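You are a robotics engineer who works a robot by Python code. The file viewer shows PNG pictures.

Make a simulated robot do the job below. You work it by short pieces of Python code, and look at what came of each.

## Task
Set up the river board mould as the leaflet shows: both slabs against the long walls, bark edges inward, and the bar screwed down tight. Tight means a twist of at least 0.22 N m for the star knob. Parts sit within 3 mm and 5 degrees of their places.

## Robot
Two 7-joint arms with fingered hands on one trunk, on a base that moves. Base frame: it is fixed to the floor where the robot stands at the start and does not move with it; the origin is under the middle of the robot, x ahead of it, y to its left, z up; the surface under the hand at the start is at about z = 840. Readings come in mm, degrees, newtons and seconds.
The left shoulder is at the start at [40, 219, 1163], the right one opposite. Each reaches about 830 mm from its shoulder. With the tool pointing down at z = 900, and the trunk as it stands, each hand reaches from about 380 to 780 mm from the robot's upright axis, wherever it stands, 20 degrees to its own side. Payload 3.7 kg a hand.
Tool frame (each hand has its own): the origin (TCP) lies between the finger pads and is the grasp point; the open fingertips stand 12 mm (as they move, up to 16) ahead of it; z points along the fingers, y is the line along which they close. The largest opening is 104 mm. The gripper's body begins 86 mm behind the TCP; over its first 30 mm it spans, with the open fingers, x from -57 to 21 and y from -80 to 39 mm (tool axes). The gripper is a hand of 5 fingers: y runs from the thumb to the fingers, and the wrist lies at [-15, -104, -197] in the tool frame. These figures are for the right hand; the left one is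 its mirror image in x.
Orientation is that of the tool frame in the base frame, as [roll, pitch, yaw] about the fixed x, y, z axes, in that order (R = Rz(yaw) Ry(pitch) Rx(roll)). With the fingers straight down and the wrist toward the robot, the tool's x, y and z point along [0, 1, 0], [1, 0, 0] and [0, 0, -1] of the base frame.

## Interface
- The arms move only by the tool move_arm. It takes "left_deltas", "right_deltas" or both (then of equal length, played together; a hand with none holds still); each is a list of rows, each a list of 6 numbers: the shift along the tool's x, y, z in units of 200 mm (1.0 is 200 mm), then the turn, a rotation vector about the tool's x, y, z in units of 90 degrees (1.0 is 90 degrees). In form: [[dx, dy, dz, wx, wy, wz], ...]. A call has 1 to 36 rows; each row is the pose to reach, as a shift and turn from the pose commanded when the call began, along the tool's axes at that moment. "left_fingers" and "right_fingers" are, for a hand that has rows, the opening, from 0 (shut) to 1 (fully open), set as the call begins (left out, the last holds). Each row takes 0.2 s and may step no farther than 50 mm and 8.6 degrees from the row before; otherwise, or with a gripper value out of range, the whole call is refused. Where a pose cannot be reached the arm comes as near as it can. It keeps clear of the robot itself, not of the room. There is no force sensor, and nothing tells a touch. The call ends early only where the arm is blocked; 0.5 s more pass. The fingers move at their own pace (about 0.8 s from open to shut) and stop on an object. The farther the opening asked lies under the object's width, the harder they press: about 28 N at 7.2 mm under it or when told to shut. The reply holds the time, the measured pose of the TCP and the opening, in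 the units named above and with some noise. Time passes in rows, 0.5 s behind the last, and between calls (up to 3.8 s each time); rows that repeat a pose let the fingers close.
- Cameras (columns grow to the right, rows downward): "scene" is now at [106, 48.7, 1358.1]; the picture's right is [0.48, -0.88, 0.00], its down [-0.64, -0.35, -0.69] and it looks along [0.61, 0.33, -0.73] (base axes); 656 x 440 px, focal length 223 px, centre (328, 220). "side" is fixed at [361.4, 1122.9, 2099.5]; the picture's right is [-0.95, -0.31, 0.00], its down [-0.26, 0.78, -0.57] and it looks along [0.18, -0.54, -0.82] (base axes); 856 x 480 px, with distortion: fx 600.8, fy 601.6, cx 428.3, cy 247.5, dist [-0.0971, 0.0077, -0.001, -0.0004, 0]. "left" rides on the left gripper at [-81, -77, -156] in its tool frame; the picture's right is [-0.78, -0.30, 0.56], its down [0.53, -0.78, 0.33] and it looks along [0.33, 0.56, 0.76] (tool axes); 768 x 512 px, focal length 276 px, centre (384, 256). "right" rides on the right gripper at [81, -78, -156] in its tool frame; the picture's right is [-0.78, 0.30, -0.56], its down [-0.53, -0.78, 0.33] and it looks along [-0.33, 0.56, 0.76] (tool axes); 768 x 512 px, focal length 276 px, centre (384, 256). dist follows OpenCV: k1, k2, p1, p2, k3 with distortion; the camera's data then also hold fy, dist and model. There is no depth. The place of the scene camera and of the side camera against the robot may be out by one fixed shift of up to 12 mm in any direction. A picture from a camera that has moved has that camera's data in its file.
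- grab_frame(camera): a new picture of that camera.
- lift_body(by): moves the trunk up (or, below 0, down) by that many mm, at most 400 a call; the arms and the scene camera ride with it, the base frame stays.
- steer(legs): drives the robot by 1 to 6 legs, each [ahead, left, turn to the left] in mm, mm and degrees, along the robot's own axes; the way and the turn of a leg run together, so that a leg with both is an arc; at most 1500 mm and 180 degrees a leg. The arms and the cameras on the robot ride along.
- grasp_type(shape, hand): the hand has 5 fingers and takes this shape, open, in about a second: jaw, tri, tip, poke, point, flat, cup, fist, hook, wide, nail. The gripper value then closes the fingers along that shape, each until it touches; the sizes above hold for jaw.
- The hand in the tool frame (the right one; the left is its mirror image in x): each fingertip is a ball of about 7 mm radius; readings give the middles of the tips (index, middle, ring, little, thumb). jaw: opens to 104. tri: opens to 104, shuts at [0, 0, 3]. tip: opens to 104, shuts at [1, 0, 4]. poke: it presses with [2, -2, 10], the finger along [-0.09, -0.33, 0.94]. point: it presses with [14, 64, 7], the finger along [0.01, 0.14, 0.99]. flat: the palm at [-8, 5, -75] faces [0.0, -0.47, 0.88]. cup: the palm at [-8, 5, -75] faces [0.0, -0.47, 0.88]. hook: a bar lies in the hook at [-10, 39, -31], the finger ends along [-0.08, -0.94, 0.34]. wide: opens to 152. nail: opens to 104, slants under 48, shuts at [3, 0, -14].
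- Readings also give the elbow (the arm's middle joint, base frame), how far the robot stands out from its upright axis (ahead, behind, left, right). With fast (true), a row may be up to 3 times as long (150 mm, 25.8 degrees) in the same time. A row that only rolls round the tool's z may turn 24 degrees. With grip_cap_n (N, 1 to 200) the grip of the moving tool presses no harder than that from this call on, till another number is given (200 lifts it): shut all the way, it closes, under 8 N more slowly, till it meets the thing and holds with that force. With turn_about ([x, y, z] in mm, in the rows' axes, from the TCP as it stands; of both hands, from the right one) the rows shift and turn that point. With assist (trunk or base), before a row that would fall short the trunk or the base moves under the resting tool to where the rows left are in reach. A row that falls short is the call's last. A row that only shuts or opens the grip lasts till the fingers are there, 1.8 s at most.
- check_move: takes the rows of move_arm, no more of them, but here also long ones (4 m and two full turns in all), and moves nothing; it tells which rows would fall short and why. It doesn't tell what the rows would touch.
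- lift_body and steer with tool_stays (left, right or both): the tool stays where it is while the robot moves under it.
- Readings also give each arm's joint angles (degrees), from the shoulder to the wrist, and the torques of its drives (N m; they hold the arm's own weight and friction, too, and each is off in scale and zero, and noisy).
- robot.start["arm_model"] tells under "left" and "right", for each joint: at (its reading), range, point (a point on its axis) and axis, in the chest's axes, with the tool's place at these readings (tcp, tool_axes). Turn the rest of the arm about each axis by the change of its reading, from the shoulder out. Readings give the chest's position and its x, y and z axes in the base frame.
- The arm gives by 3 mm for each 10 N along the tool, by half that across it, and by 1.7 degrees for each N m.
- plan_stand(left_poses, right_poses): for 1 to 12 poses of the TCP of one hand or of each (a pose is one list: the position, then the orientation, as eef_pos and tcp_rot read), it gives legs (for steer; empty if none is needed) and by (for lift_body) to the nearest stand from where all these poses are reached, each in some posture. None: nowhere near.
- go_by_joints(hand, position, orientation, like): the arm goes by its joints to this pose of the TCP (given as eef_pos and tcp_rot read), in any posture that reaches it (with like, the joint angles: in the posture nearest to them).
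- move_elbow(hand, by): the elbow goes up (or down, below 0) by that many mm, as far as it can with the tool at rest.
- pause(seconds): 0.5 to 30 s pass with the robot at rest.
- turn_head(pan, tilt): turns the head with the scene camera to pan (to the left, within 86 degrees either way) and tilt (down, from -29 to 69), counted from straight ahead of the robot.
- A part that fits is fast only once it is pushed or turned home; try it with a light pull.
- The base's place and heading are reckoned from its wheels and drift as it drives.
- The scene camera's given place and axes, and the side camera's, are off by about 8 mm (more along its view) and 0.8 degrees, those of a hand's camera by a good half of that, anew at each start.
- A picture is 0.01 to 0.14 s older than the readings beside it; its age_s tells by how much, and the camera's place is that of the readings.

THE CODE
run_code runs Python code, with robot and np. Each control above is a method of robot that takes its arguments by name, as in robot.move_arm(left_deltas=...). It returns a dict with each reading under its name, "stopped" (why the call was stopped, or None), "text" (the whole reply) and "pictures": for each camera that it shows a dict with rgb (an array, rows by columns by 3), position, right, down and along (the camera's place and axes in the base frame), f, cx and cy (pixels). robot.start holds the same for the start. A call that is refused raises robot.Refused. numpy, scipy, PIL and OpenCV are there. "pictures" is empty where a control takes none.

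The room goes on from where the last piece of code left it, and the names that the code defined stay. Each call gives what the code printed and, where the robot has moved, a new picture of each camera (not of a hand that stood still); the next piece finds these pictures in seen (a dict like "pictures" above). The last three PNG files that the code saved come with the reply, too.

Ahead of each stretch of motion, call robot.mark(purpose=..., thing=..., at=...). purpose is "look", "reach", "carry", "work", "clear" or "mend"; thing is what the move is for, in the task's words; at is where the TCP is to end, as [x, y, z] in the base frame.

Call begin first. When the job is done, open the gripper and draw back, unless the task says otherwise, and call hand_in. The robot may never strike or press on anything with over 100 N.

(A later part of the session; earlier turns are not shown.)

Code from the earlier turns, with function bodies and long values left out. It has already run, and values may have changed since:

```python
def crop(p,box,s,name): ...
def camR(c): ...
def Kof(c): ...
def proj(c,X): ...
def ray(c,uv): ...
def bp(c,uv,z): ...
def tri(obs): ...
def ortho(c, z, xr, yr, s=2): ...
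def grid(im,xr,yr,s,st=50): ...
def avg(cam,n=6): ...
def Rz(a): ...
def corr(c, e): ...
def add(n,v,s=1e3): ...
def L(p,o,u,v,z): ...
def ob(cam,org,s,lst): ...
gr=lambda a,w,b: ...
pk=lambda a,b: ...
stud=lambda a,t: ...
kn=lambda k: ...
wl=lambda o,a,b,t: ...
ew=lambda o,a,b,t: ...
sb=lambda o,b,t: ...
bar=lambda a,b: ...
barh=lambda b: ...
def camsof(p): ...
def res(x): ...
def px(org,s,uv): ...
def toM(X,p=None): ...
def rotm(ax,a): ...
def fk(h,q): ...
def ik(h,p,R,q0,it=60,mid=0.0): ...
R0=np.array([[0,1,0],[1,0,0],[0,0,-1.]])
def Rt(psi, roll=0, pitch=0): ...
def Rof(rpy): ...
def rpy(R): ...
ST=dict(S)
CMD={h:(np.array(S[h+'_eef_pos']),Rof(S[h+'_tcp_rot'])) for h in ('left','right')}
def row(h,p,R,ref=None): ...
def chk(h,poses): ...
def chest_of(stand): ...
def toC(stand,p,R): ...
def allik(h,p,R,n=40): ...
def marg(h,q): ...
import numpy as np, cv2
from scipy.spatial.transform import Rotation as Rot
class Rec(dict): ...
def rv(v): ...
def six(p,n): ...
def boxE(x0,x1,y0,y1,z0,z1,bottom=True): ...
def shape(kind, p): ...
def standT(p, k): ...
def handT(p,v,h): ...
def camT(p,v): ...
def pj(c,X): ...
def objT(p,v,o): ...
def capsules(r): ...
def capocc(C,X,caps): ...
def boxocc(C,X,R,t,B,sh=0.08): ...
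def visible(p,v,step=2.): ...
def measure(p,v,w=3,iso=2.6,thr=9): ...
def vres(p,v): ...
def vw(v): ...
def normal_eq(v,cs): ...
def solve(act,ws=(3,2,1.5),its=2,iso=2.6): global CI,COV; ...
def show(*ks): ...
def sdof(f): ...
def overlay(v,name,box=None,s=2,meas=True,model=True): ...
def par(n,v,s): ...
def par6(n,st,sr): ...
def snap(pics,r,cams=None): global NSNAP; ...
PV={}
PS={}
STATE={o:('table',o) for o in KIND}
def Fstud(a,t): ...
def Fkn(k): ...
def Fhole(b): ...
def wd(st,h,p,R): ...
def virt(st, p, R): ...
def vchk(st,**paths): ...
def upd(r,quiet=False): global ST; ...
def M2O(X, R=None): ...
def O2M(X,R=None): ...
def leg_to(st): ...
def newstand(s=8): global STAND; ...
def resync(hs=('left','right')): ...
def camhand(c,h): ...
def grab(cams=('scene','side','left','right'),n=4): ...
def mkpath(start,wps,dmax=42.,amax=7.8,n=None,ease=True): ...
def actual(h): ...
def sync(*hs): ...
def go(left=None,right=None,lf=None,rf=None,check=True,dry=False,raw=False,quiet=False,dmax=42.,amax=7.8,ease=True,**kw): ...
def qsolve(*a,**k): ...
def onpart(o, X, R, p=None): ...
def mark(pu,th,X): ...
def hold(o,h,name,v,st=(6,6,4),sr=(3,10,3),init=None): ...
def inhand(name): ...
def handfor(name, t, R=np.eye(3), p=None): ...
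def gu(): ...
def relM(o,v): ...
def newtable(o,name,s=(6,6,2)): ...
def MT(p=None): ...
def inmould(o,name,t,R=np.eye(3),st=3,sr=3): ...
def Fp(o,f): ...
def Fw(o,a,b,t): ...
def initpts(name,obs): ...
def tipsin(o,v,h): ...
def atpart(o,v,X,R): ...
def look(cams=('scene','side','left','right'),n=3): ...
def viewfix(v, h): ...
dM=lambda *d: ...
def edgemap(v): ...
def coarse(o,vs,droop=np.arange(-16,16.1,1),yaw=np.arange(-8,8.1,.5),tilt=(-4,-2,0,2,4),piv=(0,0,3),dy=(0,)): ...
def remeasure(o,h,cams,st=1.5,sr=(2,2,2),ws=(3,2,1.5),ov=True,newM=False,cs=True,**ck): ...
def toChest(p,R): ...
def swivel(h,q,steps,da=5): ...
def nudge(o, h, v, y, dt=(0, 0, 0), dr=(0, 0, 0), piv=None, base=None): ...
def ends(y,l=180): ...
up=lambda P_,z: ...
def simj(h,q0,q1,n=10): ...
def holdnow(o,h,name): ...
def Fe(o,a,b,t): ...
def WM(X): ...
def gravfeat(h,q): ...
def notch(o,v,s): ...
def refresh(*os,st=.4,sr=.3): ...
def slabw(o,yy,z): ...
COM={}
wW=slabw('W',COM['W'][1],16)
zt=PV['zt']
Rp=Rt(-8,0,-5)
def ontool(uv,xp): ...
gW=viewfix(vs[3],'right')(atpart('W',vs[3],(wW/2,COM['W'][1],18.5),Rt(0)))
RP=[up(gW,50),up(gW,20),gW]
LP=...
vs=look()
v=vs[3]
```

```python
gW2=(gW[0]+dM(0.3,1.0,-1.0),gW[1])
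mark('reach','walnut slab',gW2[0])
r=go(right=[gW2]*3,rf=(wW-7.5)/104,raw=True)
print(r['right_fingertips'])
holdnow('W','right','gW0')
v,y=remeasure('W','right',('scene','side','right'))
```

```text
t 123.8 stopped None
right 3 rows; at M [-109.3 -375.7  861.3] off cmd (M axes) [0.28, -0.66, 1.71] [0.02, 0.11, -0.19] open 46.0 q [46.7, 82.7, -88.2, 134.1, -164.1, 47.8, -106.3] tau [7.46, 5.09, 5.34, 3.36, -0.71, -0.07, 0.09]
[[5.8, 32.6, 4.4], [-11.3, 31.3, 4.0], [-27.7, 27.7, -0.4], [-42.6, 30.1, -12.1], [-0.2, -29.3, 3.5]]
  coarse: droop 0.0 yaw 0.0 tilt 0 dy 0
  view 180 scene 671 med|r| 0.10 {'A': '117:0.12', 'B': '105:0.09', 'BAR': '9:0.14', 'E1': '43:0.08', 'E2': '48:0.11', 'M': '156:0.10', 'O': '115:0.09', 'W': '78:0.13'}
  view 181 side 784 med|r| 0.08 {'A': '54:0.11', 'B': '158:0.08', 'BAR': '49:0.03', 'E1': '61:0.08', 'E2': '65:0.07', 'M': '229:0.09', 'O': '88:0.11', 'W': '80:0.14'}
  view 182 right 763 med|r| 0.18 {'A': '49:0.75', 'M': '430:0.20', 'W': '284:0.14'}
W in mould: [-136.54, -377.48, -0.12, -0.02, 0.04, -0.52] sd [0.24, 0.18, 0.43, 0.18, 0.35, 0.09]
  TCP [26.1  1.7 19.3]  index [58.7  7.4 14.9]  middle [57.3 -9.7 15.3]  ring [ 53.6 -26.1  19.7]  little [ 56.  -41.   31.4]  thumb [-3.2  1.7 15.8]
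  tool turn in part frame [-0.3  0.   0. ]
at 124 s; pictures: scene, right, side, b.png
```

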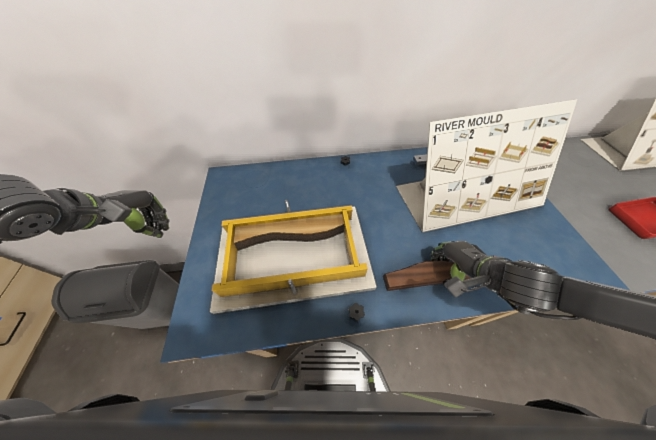

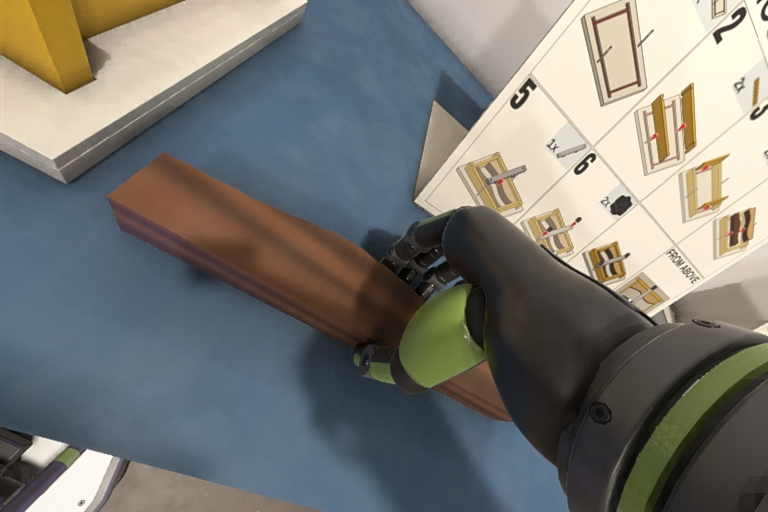

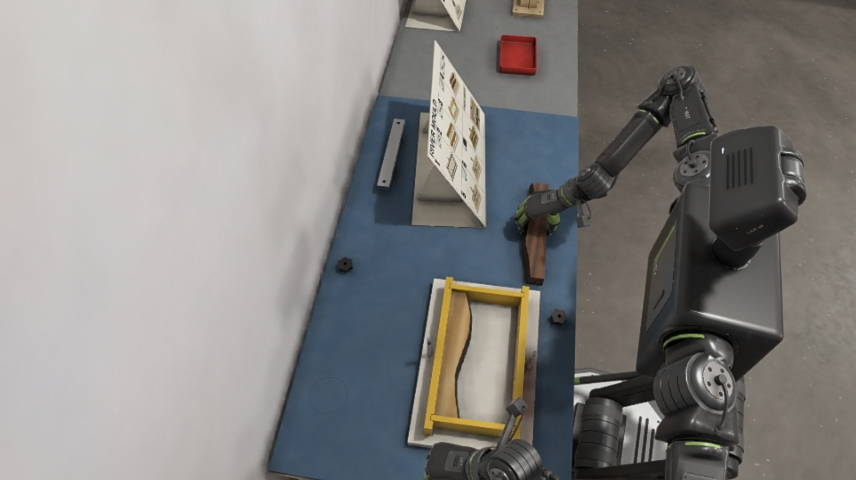

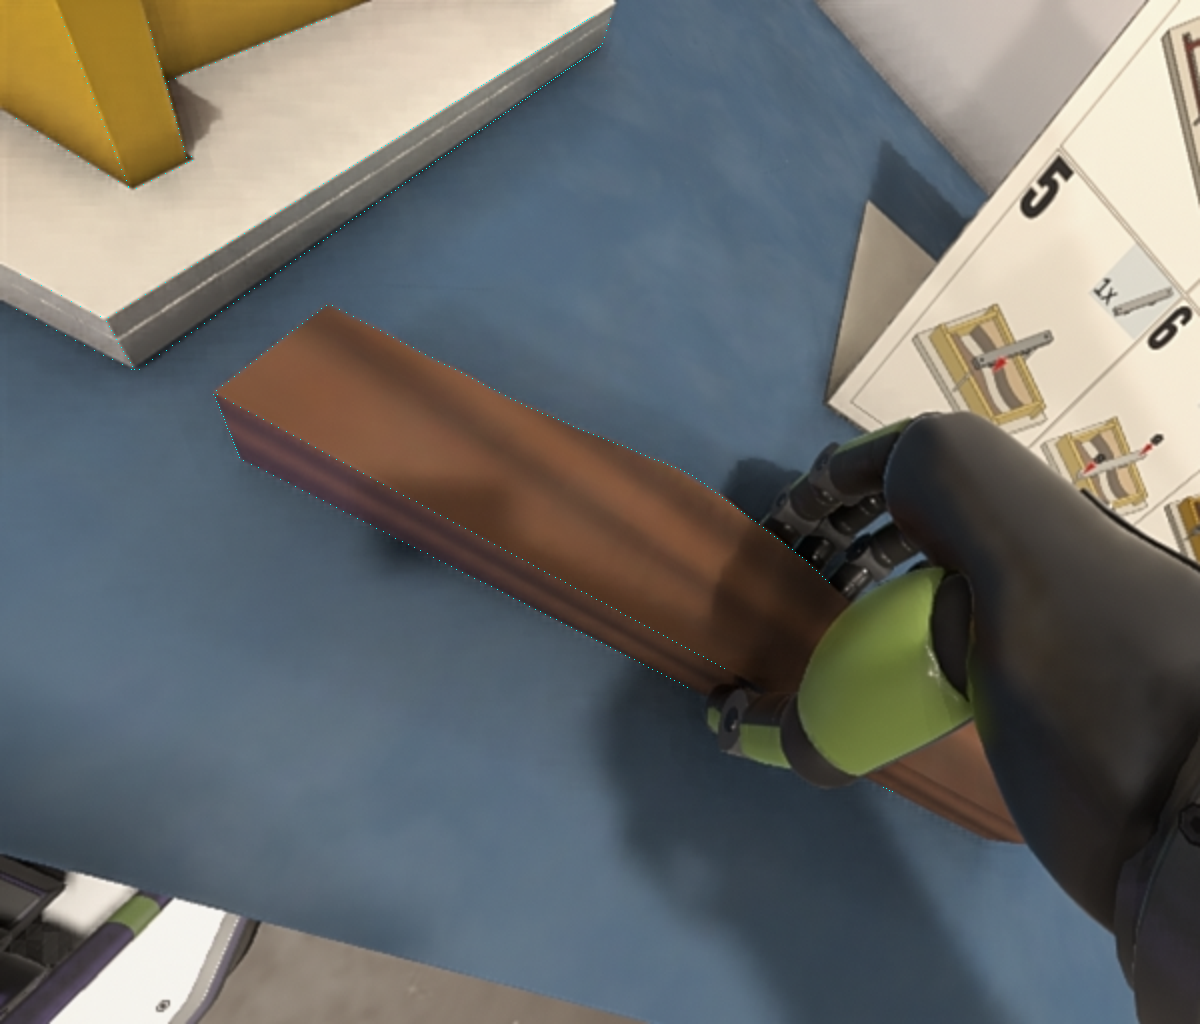

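```python
nm=STATE['W'][2]
WP=[handfor(nm,t) for t in [(-134,-377.5,15),(-118,-374,55),(-85,-358,84),(-62,-290,95),(-56,-150,96),(-56,-30,92),(-56,0.35,82)]]
go(right=WP,dry=True,dmax=36)
mark('carry','walnut slab',WP[-1][0])
r=go(right=WP,dmax=36)
v,y=remeasure('W','right',('scene','side','left','right')); print(ends(y,149))
```

```text
15 rows: every row is in reach
t 127.8 stopped None
right 15 rows; at M [-30.5   1.7 943.8] off cmd (M axes) [-0.57, -0.36, 0.54] [-0.0, 0.13, -0.07] open 45.9 q [75.0, 2.2, -95.8, 113.2, -142.6, 98.2, -79.2] tau [14.86, -2.46, 7.1, 2.37, -1.17, 0.43, 0.14]
  coarse: droop 1.0 yaw -0.5 tilt 2 dy 0
  view 183 scene 153 med|r| 0.12 {'A': '35:0.13', 'B': '15:0.08', 'BAR': '9:0.11', 'E1': '17:0.10', 'M': '68:0.12', 'O': '7:0.08', 'W': '2:0.27'}
  view 184 side 657 med|r| 0.09 {'A': '19:0.12', 'B': '158:0.07', 'BAR': '49:0.03', 'E1': '52:0.08', 'E2': '33:0.06', 'M': '174:0.09', 'O': '74:0.10', 'W': '98:0.18'}
  view 185 left 1015 med|r| 0.13 {'A': '98:0.32', 'B': '216:0.10', 'E1': '150:0.10', 'M': '228:0.08', 'O': '161:0.22', 'W': '162:0.15'}
  view 186 right 1612 med|r| 0.16 {'A': '506:0.25', 'B': '203:0.04', 'E1': '122:0.08', 'M': '402:0.15', 'O': '103:0.20', 'W': '276:0.30'}
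W in mould: [-56.78, 1.31, 81.06, 2.98, -0.12, 0.53] sd [0.14, 0.09, 0.25, 0.11, 0.14, 0.05]
  TCP [27.2  1.5 20.8]  index [59.2  6.6 16.3]  middle [ 57.5 -10.3  15.8]  ring [ 52.5 -27.4  22.7]  little [ 52.7 -40.2  34.2]  thumb [-6.5  2.3 17.7]
  tool turn in part frame [-0.8 -3.   0.2]
[[-58.2, 150.3, 67.5], [-55.4, -147.7, 52.0]]
at 128 s; pictures: scene, right, side, b.png
```

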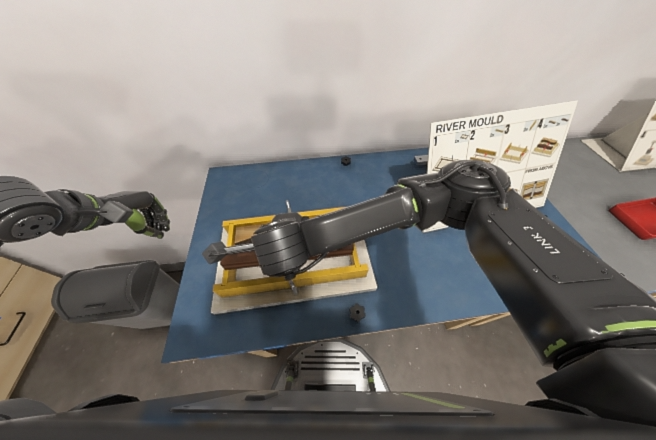

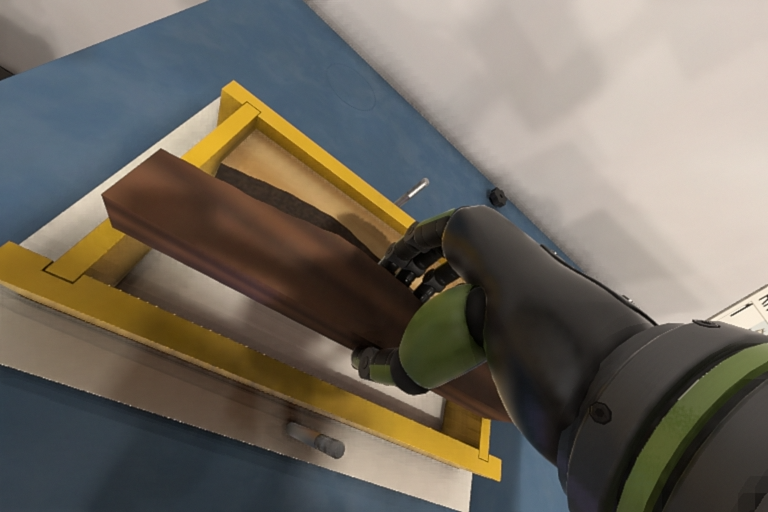

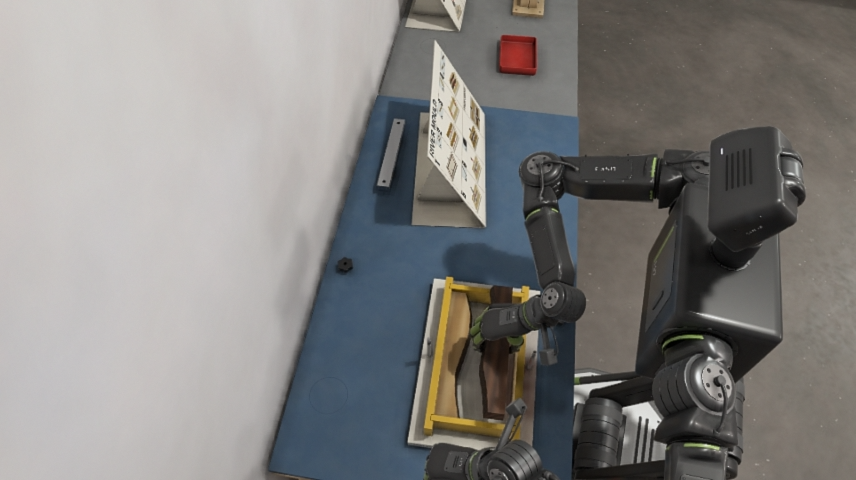

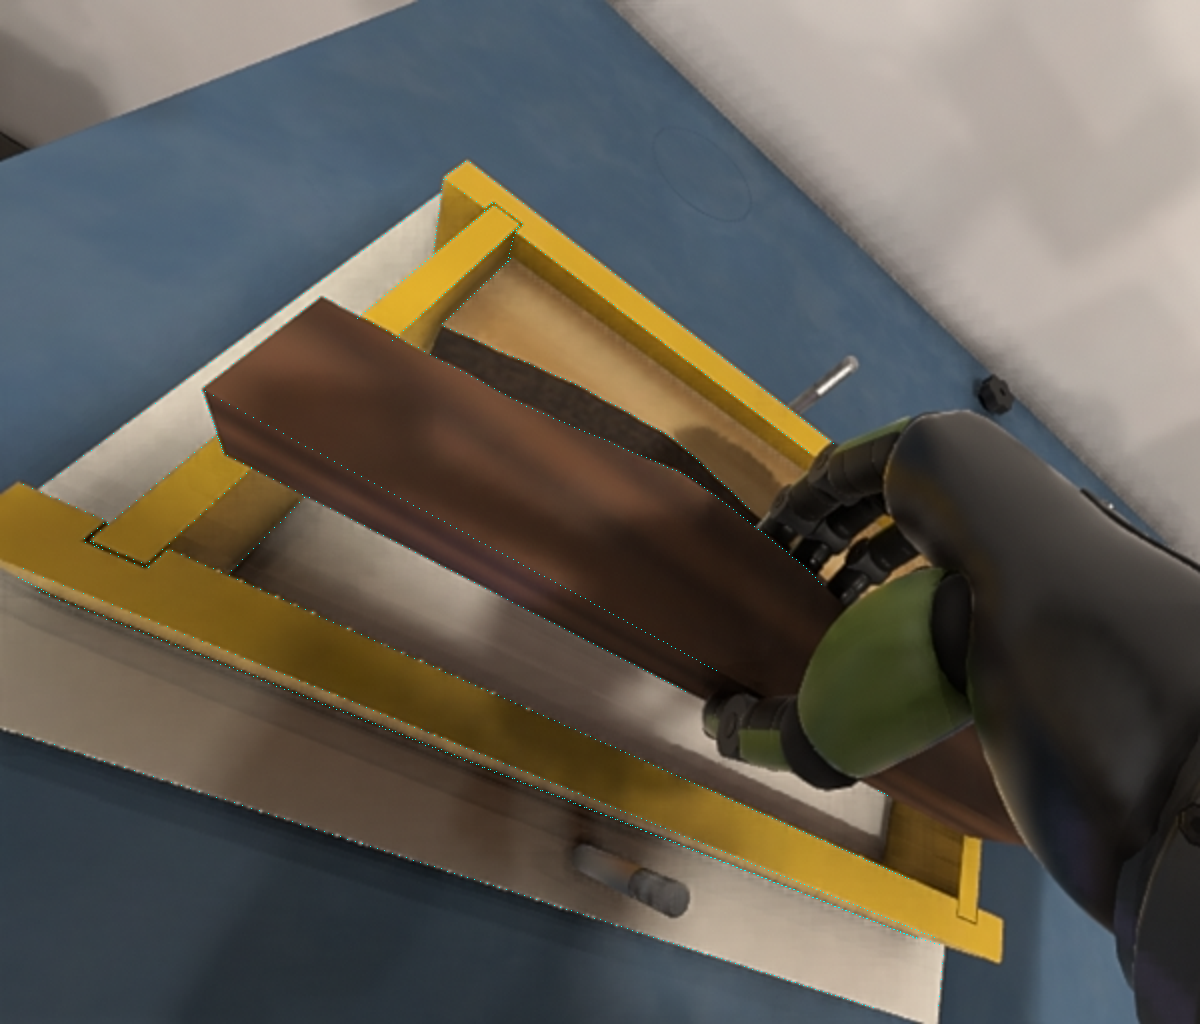

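```python
def tgt(o,h,v,y,t,rot): return nudge(o,h,v,y,np.array(t)-y[:3],np.array(rot)-y[3:])
P=[tgt('W','right',v,y,t,rot) for t,rot in [((-56.5,1.3,76),(2.6,0,0.2)),((-56.5,1.0,72),(2.2,0,0)),((-56.5,0.1,69),(1.7,0,0)),((-56.5,0.0,65),(1.0,0,0)),((-56.5,0.1,59),(0.3,0,0))]]
mark('carry','walnut slab',P[-1][0])
r=go(right=P,raw=True)
v,y=remeasure('W','right',('scene','side','left','right')); print(ends(y,149))
```

```text
t 129.2 stopped None
right 5 rows; at M [-28.2   0.9 921.3] off cmd (M axes) [1.4, -0.68, 0.29] [0.14, -0.08, -0.13] open 46.1 q [73.9, 0.6, -98.8, 110.2, -143.9, 98.0, -79.0] tau [15.17, -2.76, 7.14, 1.88, -1.15, 0.38, 0.06]
  coarse: droop 0.0 yaw 0.0 tilt 0 dy 0
  view 187 scene 138 med|r| 0.12 {'A': '25:0.16', 'B': '27:0.08', 'BAR': '9:0.08', 'E1': '17:0.12', 'M': '55:0.14', 'O': '5:0.13'}
  view 188 side 643 med|r| 0.09 {'A': '18:0.07', 'B': '160:0.06', 'BAR': '49:0.03', 'E1': '54:0.10', 'E2': '38:0.08', 'M': '168:0.08', 'O': '73:0.14', 'W': '83:0.17'}
  view 189 left 912 med|r| 0.12 {'A': '113:0.28', 'B': '218:0.09', 'E1': '164:0.12', 'M': '221:0.09', 'O': '141:0.23', 'W': '55:0.17'}
  view 190 right 1710 med|r| 0.13 {'A': '488:0.26', 'B': '220:0.05', 'E1': '199:0.07', 'M': '393:0.16', 'O': '155:0.17', 'W': '255:0.18'}
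W in mould: [-55.92, -0.43, 59.76, 0.35, 0.09, -0.18] sd [0.17, 0.09, 0.31, 0.13, 0.24, 0.07]
  TCP [27.3  1.7 20.4]  index [59.3  6.9 16. ]  middle [ 56.7 -10.8  16.8]  ring [ 52.6 -27.2  22.5]  little [ 52.9 -40.   33.9]  thumb [-6.4  2.4 17.2]
  tool turn in part frame [-0.7 -2.9  0. ]
[[-55.5, 148.6, 39.3], [-56.4, -149.4, 37.5]]
at 129 s; pictures: scene, right, side, b.png
```

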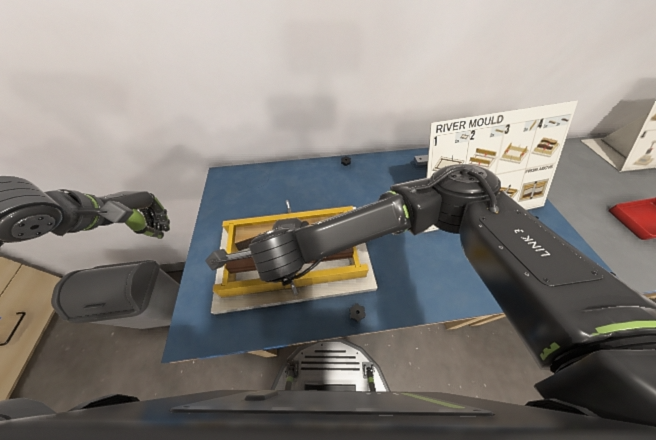

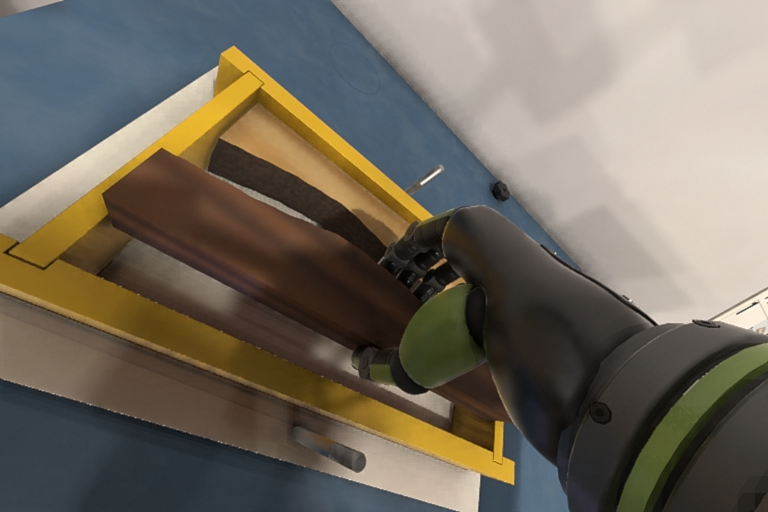

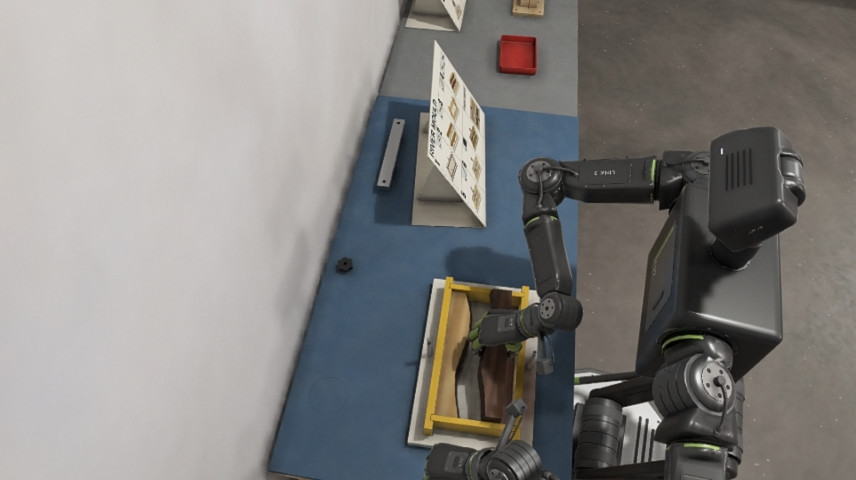

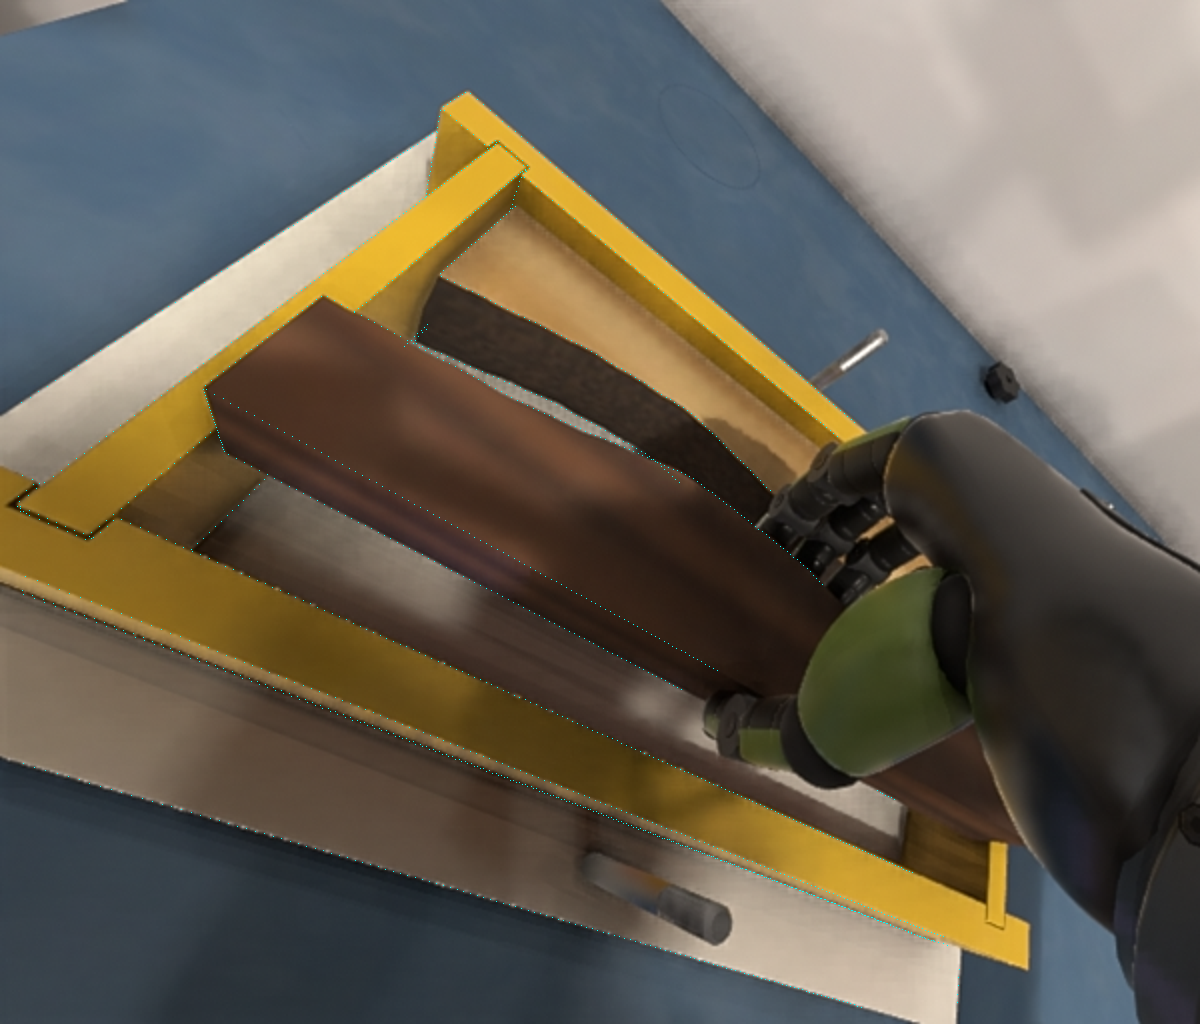

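```python
P=[tgt('W','right',v,y,t,(0,0,0)) for t in [(-56,0.2,48),(-56,0.35,PV['bh']-0.2)]]
mark('carry','walnut slab',P[-1][0])
r=go(right=P,dmax=12)
v,y=remeasure('W','right',('scene','side','left','right')); print(ends(y,149))
```

```text
t 130.7 stopped None
right 5 rows; at M [-28.9   3.1 884.1] off cmd (M axes) [0.79, 0.51, 1.59] [-0.09, 0.15, -0.32] open 46.2 q [71.0, -0.2, -103.3, 106.6, -147.6, 94.6, -77.7] tau [14.94, -3.26, 6.75, 2.12, -0.94, 0.41, 0.06]
  coarse: droop 0.0 yaw -1.0 tilt 0 dy 0
  view 191 scene 212 med|r| 0.11 {'A': '8:0.17', 'B': '100:0.08', 'BAR': '9:0.12', 'E1': '25:0.11', 'M': '50:0.17', 'O': '20:0.11'}
  view 192 side 642 med|r| 0.09 {'A': '18:0.13', 'B': '159:0.07', 'BAR': '49:0.04', 'E1': '55:0.07', 'E2': '65:0.11', 'M': '152:0.07', 'O': '63:0.11', 'W': '81:0.27'}
  view 193 left 928 med|r| 0.12 {'A': '124:0.31', 'B': '217:0.08', 'E1': '168:0.10', 'M': '201:0.10', 'O': '141:0.24', 'W': '77:0.17'}
  view 194 right 1848 med|r| 0.14 {'A': '460:0.21', 'B': '237:0.06', 'E1': '296:0.08', 'M': '379:0.14', 'O': '213:0.18', 'W': '263:0.22'}
W in mould: [-56.34, 0.05, 21.29, 0.16, -0.11, 1.03] sd [0.23, 0.14, 0.41, 0.2, 0.27, 0.1]
  TCP [27.2  1.8 20.6]  index [59.4  7.3 16.2]  middle [ 57.1 -10.3  17. ]  ring [ 51.8 -27.6  22.7]  little [ 51.9 -40.4  34.2]  thumb [-4.7  2.2 18. ]
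  tool turn in part frame [-1.9 -3.2  0.3]
[[-59.0, 149.0, 0.4], [-53.7, -149.0, -0.5]]
at 131 s; pictures: scene, right, side, b.png
```

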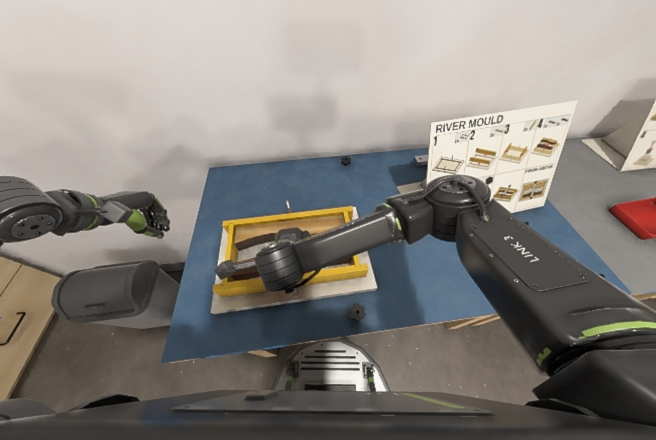

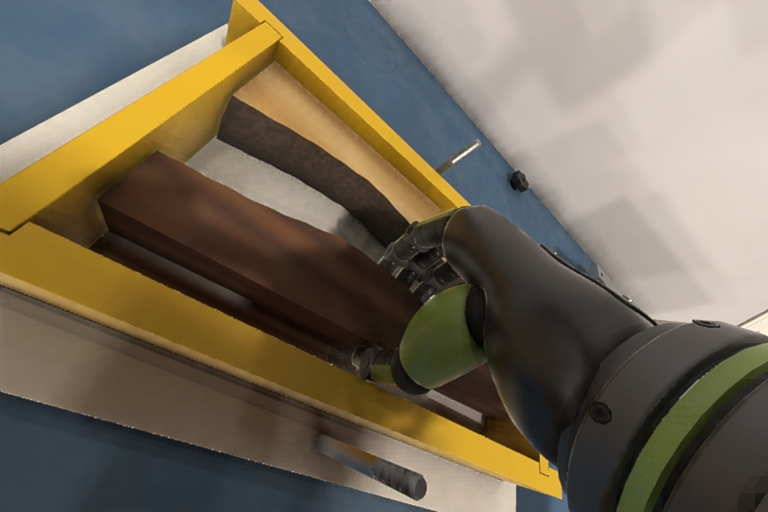

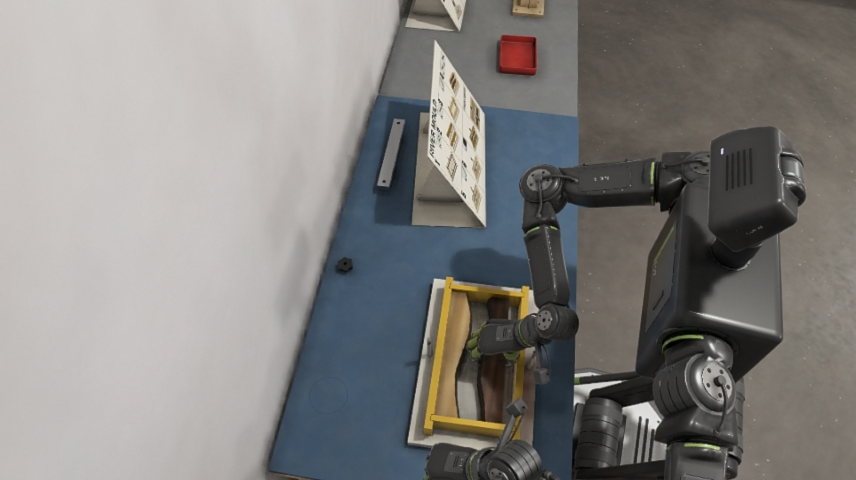

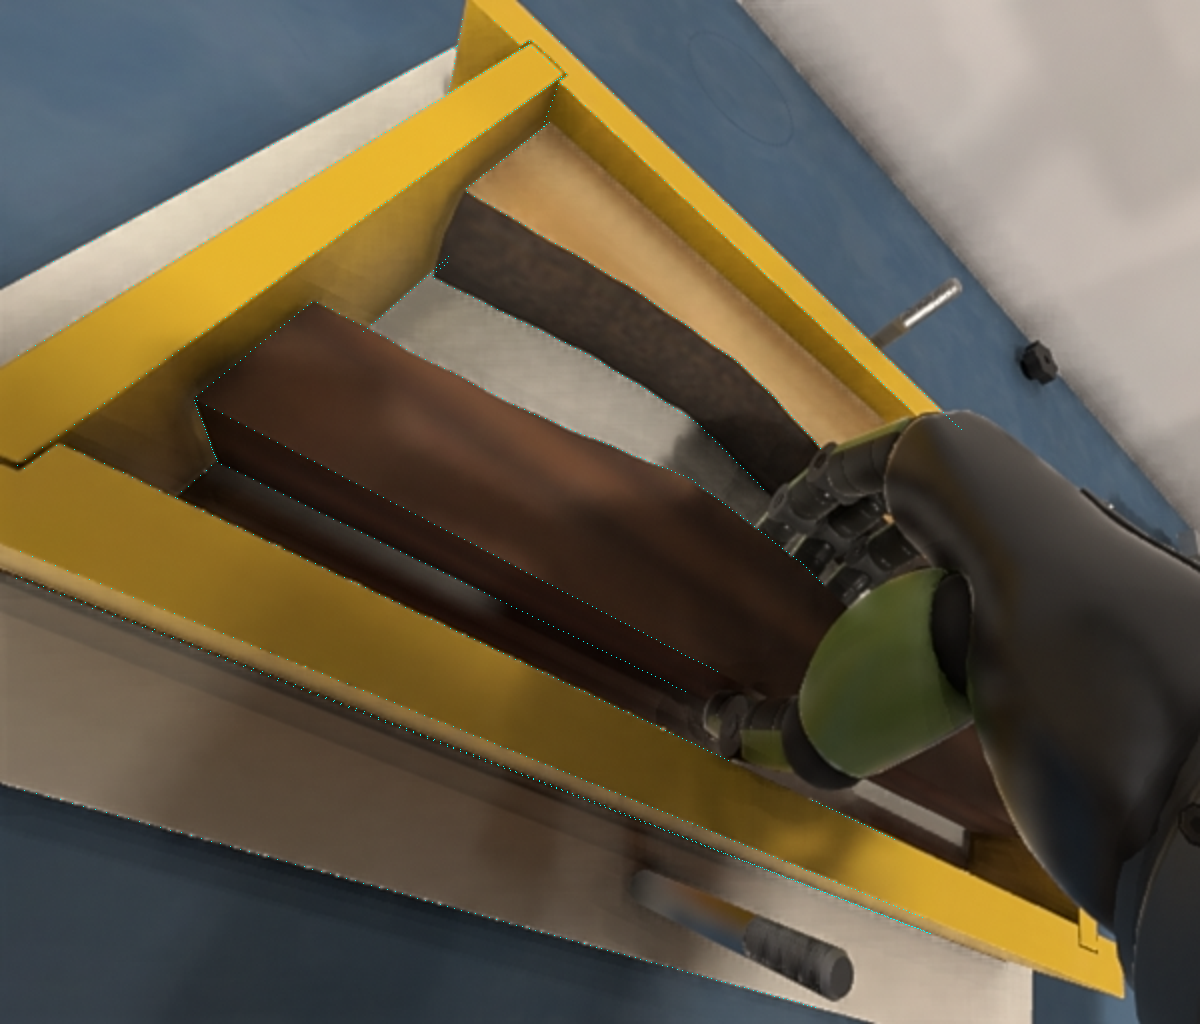

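```python
inmould('W','Wm0_',(y[0],y[1],PV['bh']),Rz(y[5]),st=1,sr=.6)
X,Q=CMD['right']
P1=(X+dM(0,0,0),Q); P2=(X+dM(0.5,0,16),Q); P3=(X+dM(3,0,34),Q)
Rq=Rt(-6,0,-20)
P4=M2O((-8,0,zt+80),Rt(-3,0,-8)); P5=M2O((10,-3,zt+74),Rt(-5,0,-16)); P6=M2O((15,-3,zt+66),Rq)
mark('clear','walnut slab',P3[0])
r=go(right=[P1,P2,P3],rf=0.55,raw=True)
go(right=[P4,P5,P6],dry=True,dmax=12,amax=5)
mark('reach','walnut slab',P6[0])
r=go(right=[P4,P5,P6],rf=0.0,dmax=12,amax=5)
vs=look(); solve(vs); v=vs[3]; y=relM('W',v); tipsin('M',v,'right'); relM('O',v)
```

```text
t 132.4 stopped None
right 3 rows; at M [-25.    1.1 919. ] off cmd (M axes) [1.66, -1.43, 2.56] [-0.1, 0.25, -0.23] open 58.1 q [74.1, 0.2, -99.0, 109.0, -143.5, 97.5, -79.5] tau [14.33, -2.66, 6.3, 1.84, -0.87, 0.4, 0.08]
6 rows: every row is in reach
t 134.1 stopped None
right 6 rows; at M [ 18.9  -4.7 909.5] off cmd (M axes) [3.93, -1.74, 1.6] [-0.11, 0.02, 0.04] open 9.7 q [73.1, -1.9, -110.1, 106.9, -164.8, 100.6, -67.0] tau [14.71, -3.28, 6.14, 2.12, -0.92, 0.6, 0.06]
  view 195 scene 217 med|r| 0.10 {'A': '6:0.20', 'B': '88:0.12', 'BAR': '9:0.12', 'E1': '26:0.09', 'M': '41:0.18', 'O': '40:0.06', 'W': '7:0.03'}
  view 196 side 640 med|r| 0.08 {'A': '28:0.12', 'B': '159:0.08', 'BAR': '49:0.04', 'E1': '54:0.07', 'E2': '61:0.10', 'M': '147:0.07', 'O': '52:0.08', 'W': '90:0.23'}
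  view 197 left 923 med|r| 0.12 {'A': '129:0.33', 'B': '215:0.09', 'E1': '167:0.09', 'M': '196:0.09', 'O': '132:0.26', 'W': '84:0.19'}
  view 198 right 1132 med|r| 0.11 {'A': '149:0.13', 'B': '239:0.07', 'E1': '197:0.08', 'M': '78:0.05', 'O': '234:0.21', 'W': '235:0.34'}
W in mould: [-56.6, 0.1, 21.82, -0.29, -0.36, 0.82] sd [0.18, 0.22, 0.27, 0.15, 0.32, 0.08]
  TCP [18.7 -4.3 67.5]  index [31.4  0.3 67.3]  middle [ 30.2 -16.3  67.6]  ring [ 24.5 -31.9  69.9]  little [ 23.9 -47.6  84.4]  thumb [ 6.4 -3.  58.8]
  tool turn in part frame [ -6.1  -0.1 -20. ]
O in mould: [80.87, -0.76, 21.9, 0.03, -0.15, -0.02] sd [0.07, 0.06, 0.11, 0.04, 0.07, 0.03]
at 134 s; pictures: scene, right, side
```

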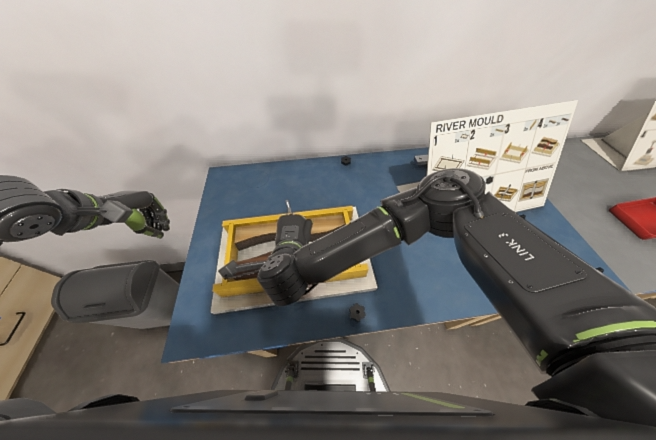

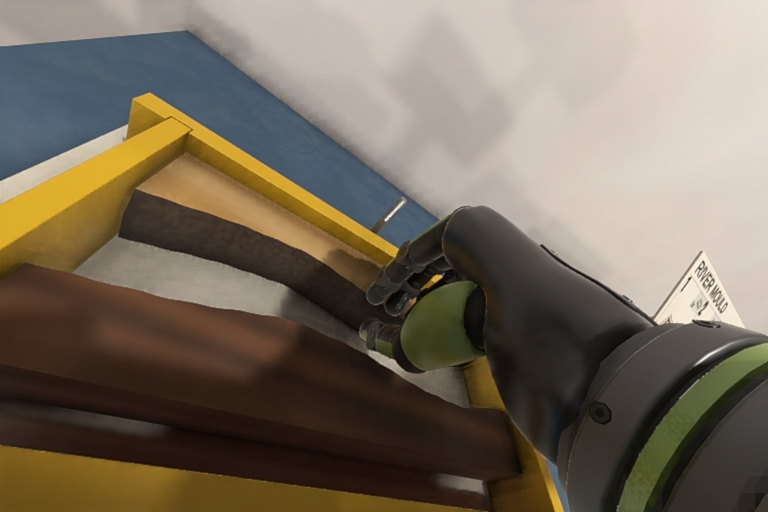

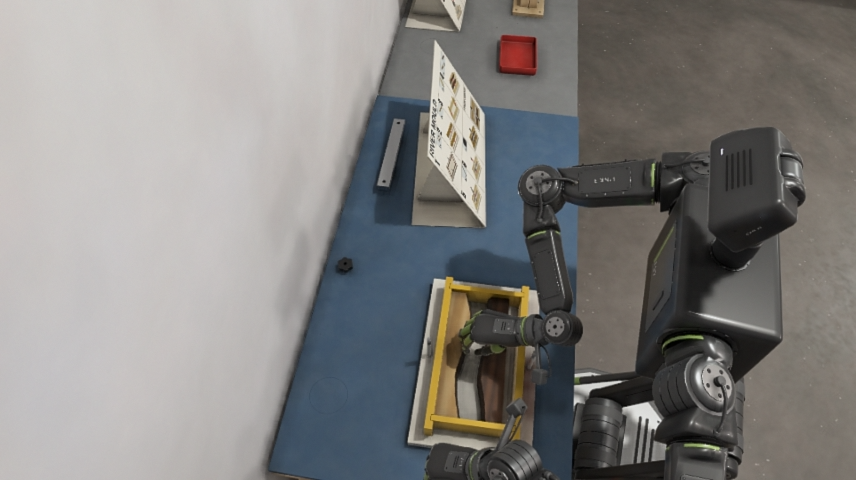

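```python
P=[M2O((u,-2,zt+z),Rq) for u,z in [(13.5,61),(11.5,55),(9,51.5),(4,50),(-2,49.5),(-6.5,49.5),(-9,49.5)]]
mark('work','walnut slab',P[-1][0])
r=go(right=P,raw=True)
inmould('W','Wm1_',(-76,0.1,PV['bh']+.3),Rz(0.3),st=4,sr=1.2)
vs=look(); v=vs[3]; solve(vs,ws=(6,4,3,2,1.5)); y=relM('W',v); print(ends(y,149)); tipsin('M',v,'right'); overlay(v,'b.png',(0,100,600,512),2,meas=False); overlay(vs[2],'c.png',(420,0,768,460),2,meas=False)
```

```text
t 136.1 stopped None
right 7 rows; at M [ -8.7  -2.2 893.3] off cmd (M axes) [0.28, -0.23, 1.86] [-0.17, 0.28, 0.02] open 0.0 q [72.6, -4.3, -114.8, 108.3, -164.6, 103.0, -61.5] tau [13.25, -2.75, 5.65, 2.03, -1.05, 0.65, 0.1]
  view 199 scene 277 med|r| 0.09 {'A': '3:0.10', 'B': '100:0.09', 'BAR': '9:0.13', 'E1': '41:0.10', 'E2': '4:0.06', 'M': '43:0.13', 'O': '54:0.07', 'W': '23:0.05'}
  view 200 side 661 med|r| 0.08 {'A': '32:0.11', 'B': '159:0.08', 'BAR': '49:0.04', 'E1': '57:0.08', 'E2': '51:0.12', 'M': '168:0.07', 'O': '90:0.11', 'W': '55:0.24'}
  view 201 left 890 med|r| 0.12 {'A': '132:0.29', 'B': '219:0.10', 'E1': '168:0.08', 'M': '179:0.06', 'O': '155:0.25', 'W': '37:0.72'}
  view 202 right 1418 med|r| 0.12 {'A': '344:0.14', 'B': '238:0.06', 'E1': '267:0.08', 'M': '223:0.14', 'O': '228:0.18', 'W': '118:0.34'}
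W in mould: [-70.3, 0.0, 25.46, -0.56, 3.08, 0.37] sd [0.35, 0.27, 0.63, 0.21, 0.64, 0.16]
[[-71.3, 149.0, 2.6], [-69.3, -149.0, 5.5]]
  TCP [-7.4 -2.2 50.4]  index [-4.2  4.8 47.5]  middle [ -4.9 -14.   48.7]  ring [ -6.  -29.2  50.1]  little [-10.6 -45.1  64. ]  thumb [-5.1 -3.  51.3]
  tool turn in part frame [ -6.   -0.1 -19.8]
at 136 s; pictures: scene, right, side, b.png, c.png
```

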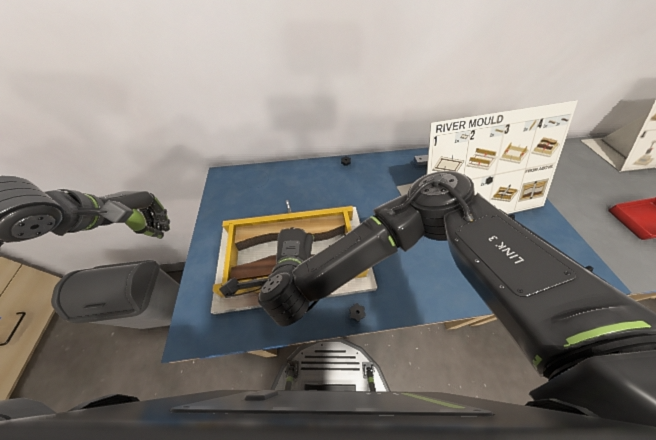

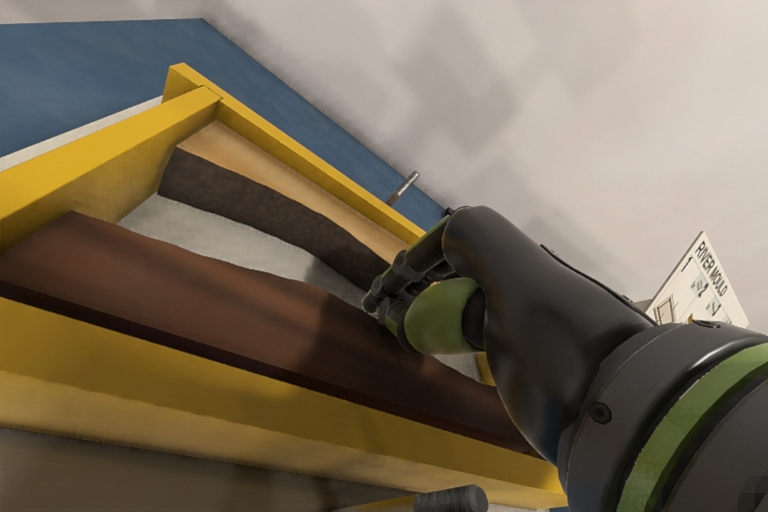

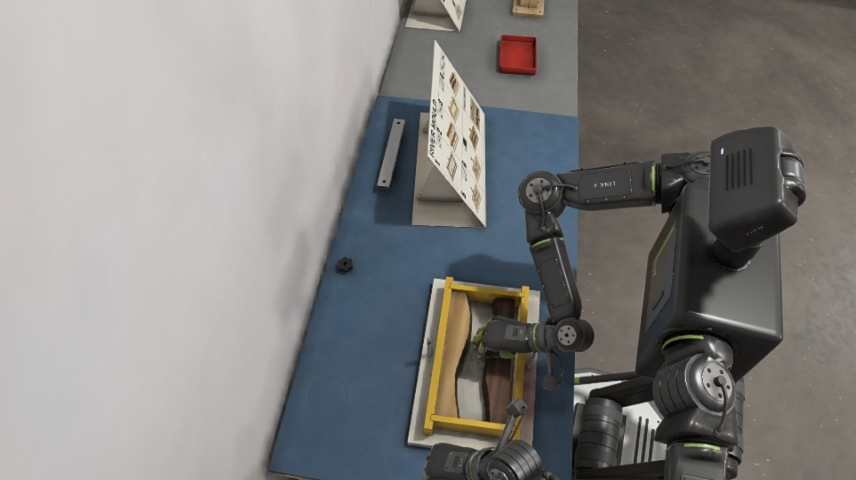

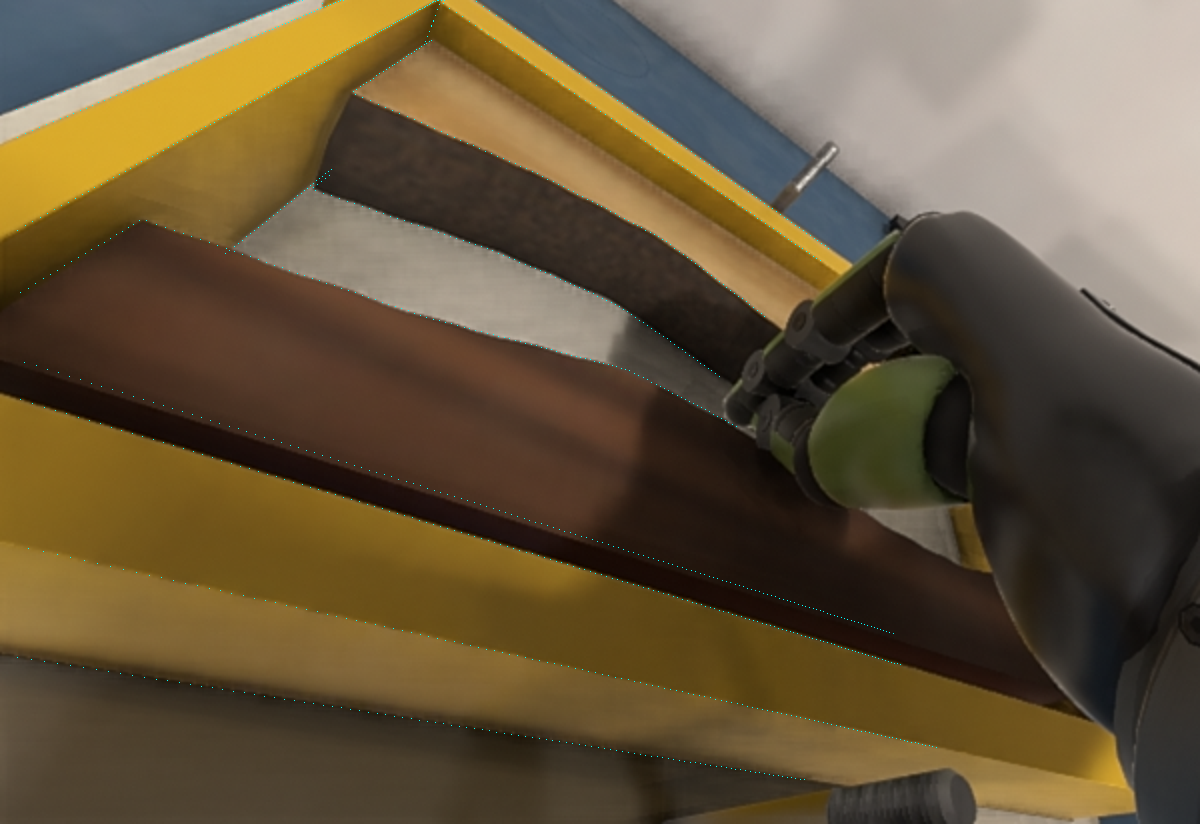

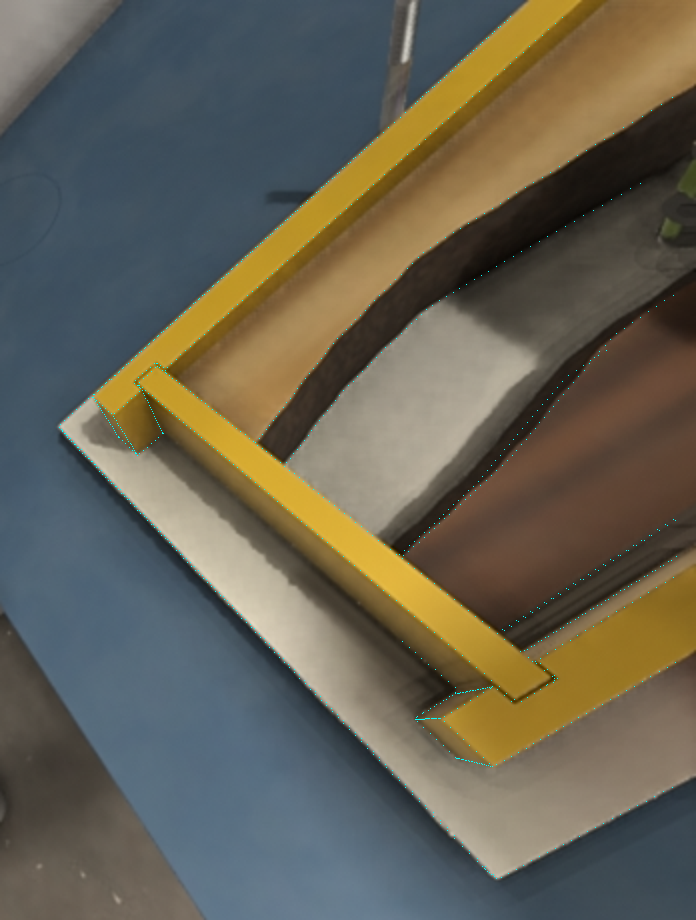

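```python
inmould('W','Wm2_',(-69,0.1,PV['bh']+.3),Rz(0.3),st=3,sr=1.0)
print([k for k in PS if k.startswith('Wm2_')],[PS[k] for k in PS if k.startswith('Wm2_')])
PS['Wm2_2']=.15; PS['Wm2_3']=.05; PS['Wm2_4']=.1; PS['Wm2_1']=.6
for w in vs: w['state']=dict(STATE)
solve(vs,ws=(4,3,2,1.5)); y=relM('W',v); print(ends(y,149)); tipsin('M',v,'right'); print(r['right_fingertips']); overlay(v,'b.png',(0,100,600,512),2,meas=False); overlay(vs[2],'c.png',(420,0,768,460),2,meas=False)
```

```text
['Wm2_0', 'Wm2_1', 'Wm2_2', 'Wm2_3', 'Wm2_4', 'Wm2_5'] [3.0, 3.0, 3.0, 1.0, 1.0, 1.0]
  view 199 scene 271 med|r| 0.09 {'B': '101:0.09', 'BAR': '9:0.13', 'E1': '41:0.10', 'E2': '4:0.06', 'M': '43:0.14', 'O': '54:0.07', 'W': '19:0.09'}
  view 200 side 702 med|r| 0.09 {'A': '32:0.11', 'B': '159:0.08', 'BAR': '49:0.04', 'E1': '56:0.08', 'E2': '62:0.10', 'M': '168:0.07', 'O': '89:0.11', 'W': '87:0.38'}
  view 201 left 915 med|r| 0.12 {'A': '132:0.29', 'B': '218:0.09', 'E1': '168:0.08', 'M': '181:0.07', 'O': '155:0.24', 'W': '61:0.33'}
  view 202 right 1513 med|r| 0.11 {'A': '344:0.14', 'B': '238:0.06', 'E1': '267:0.09', 'M': '224:0.24', 'O': '228:0.18', 'W': '212:0.18'}
W in mould: [-67.91, 0.25, 21.7, 0.0, -0.05, 0.46] sd [0.14, 0.26, 0.11, 0.04, 0.09, 0.07]
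[[-69.1, 149.2, 0.3], [-66.7, -148.8, 0.3]]
  TCP [-7.4 -2.2 50.4]  index [-4.2  4.8 47.5]  middle [ -4.9 -14.   48.7]  ring [ -6.  -29.2  50.1]  little [-10.6 -45.1  64. ]  thumb [-5.1 -3.  51.3]
  tool turn in part frame [ -6.   -0.1 -19.8]
[[7.3, 1.3, 3.5], [-11.5, 2.9, 2.8], [-26.7, 3.8, 1.7], [-43.0, 5.8, -12.3], [-0.6, 2.5, -0.1]]
at 136 s; pictures: b.png, c.png
```

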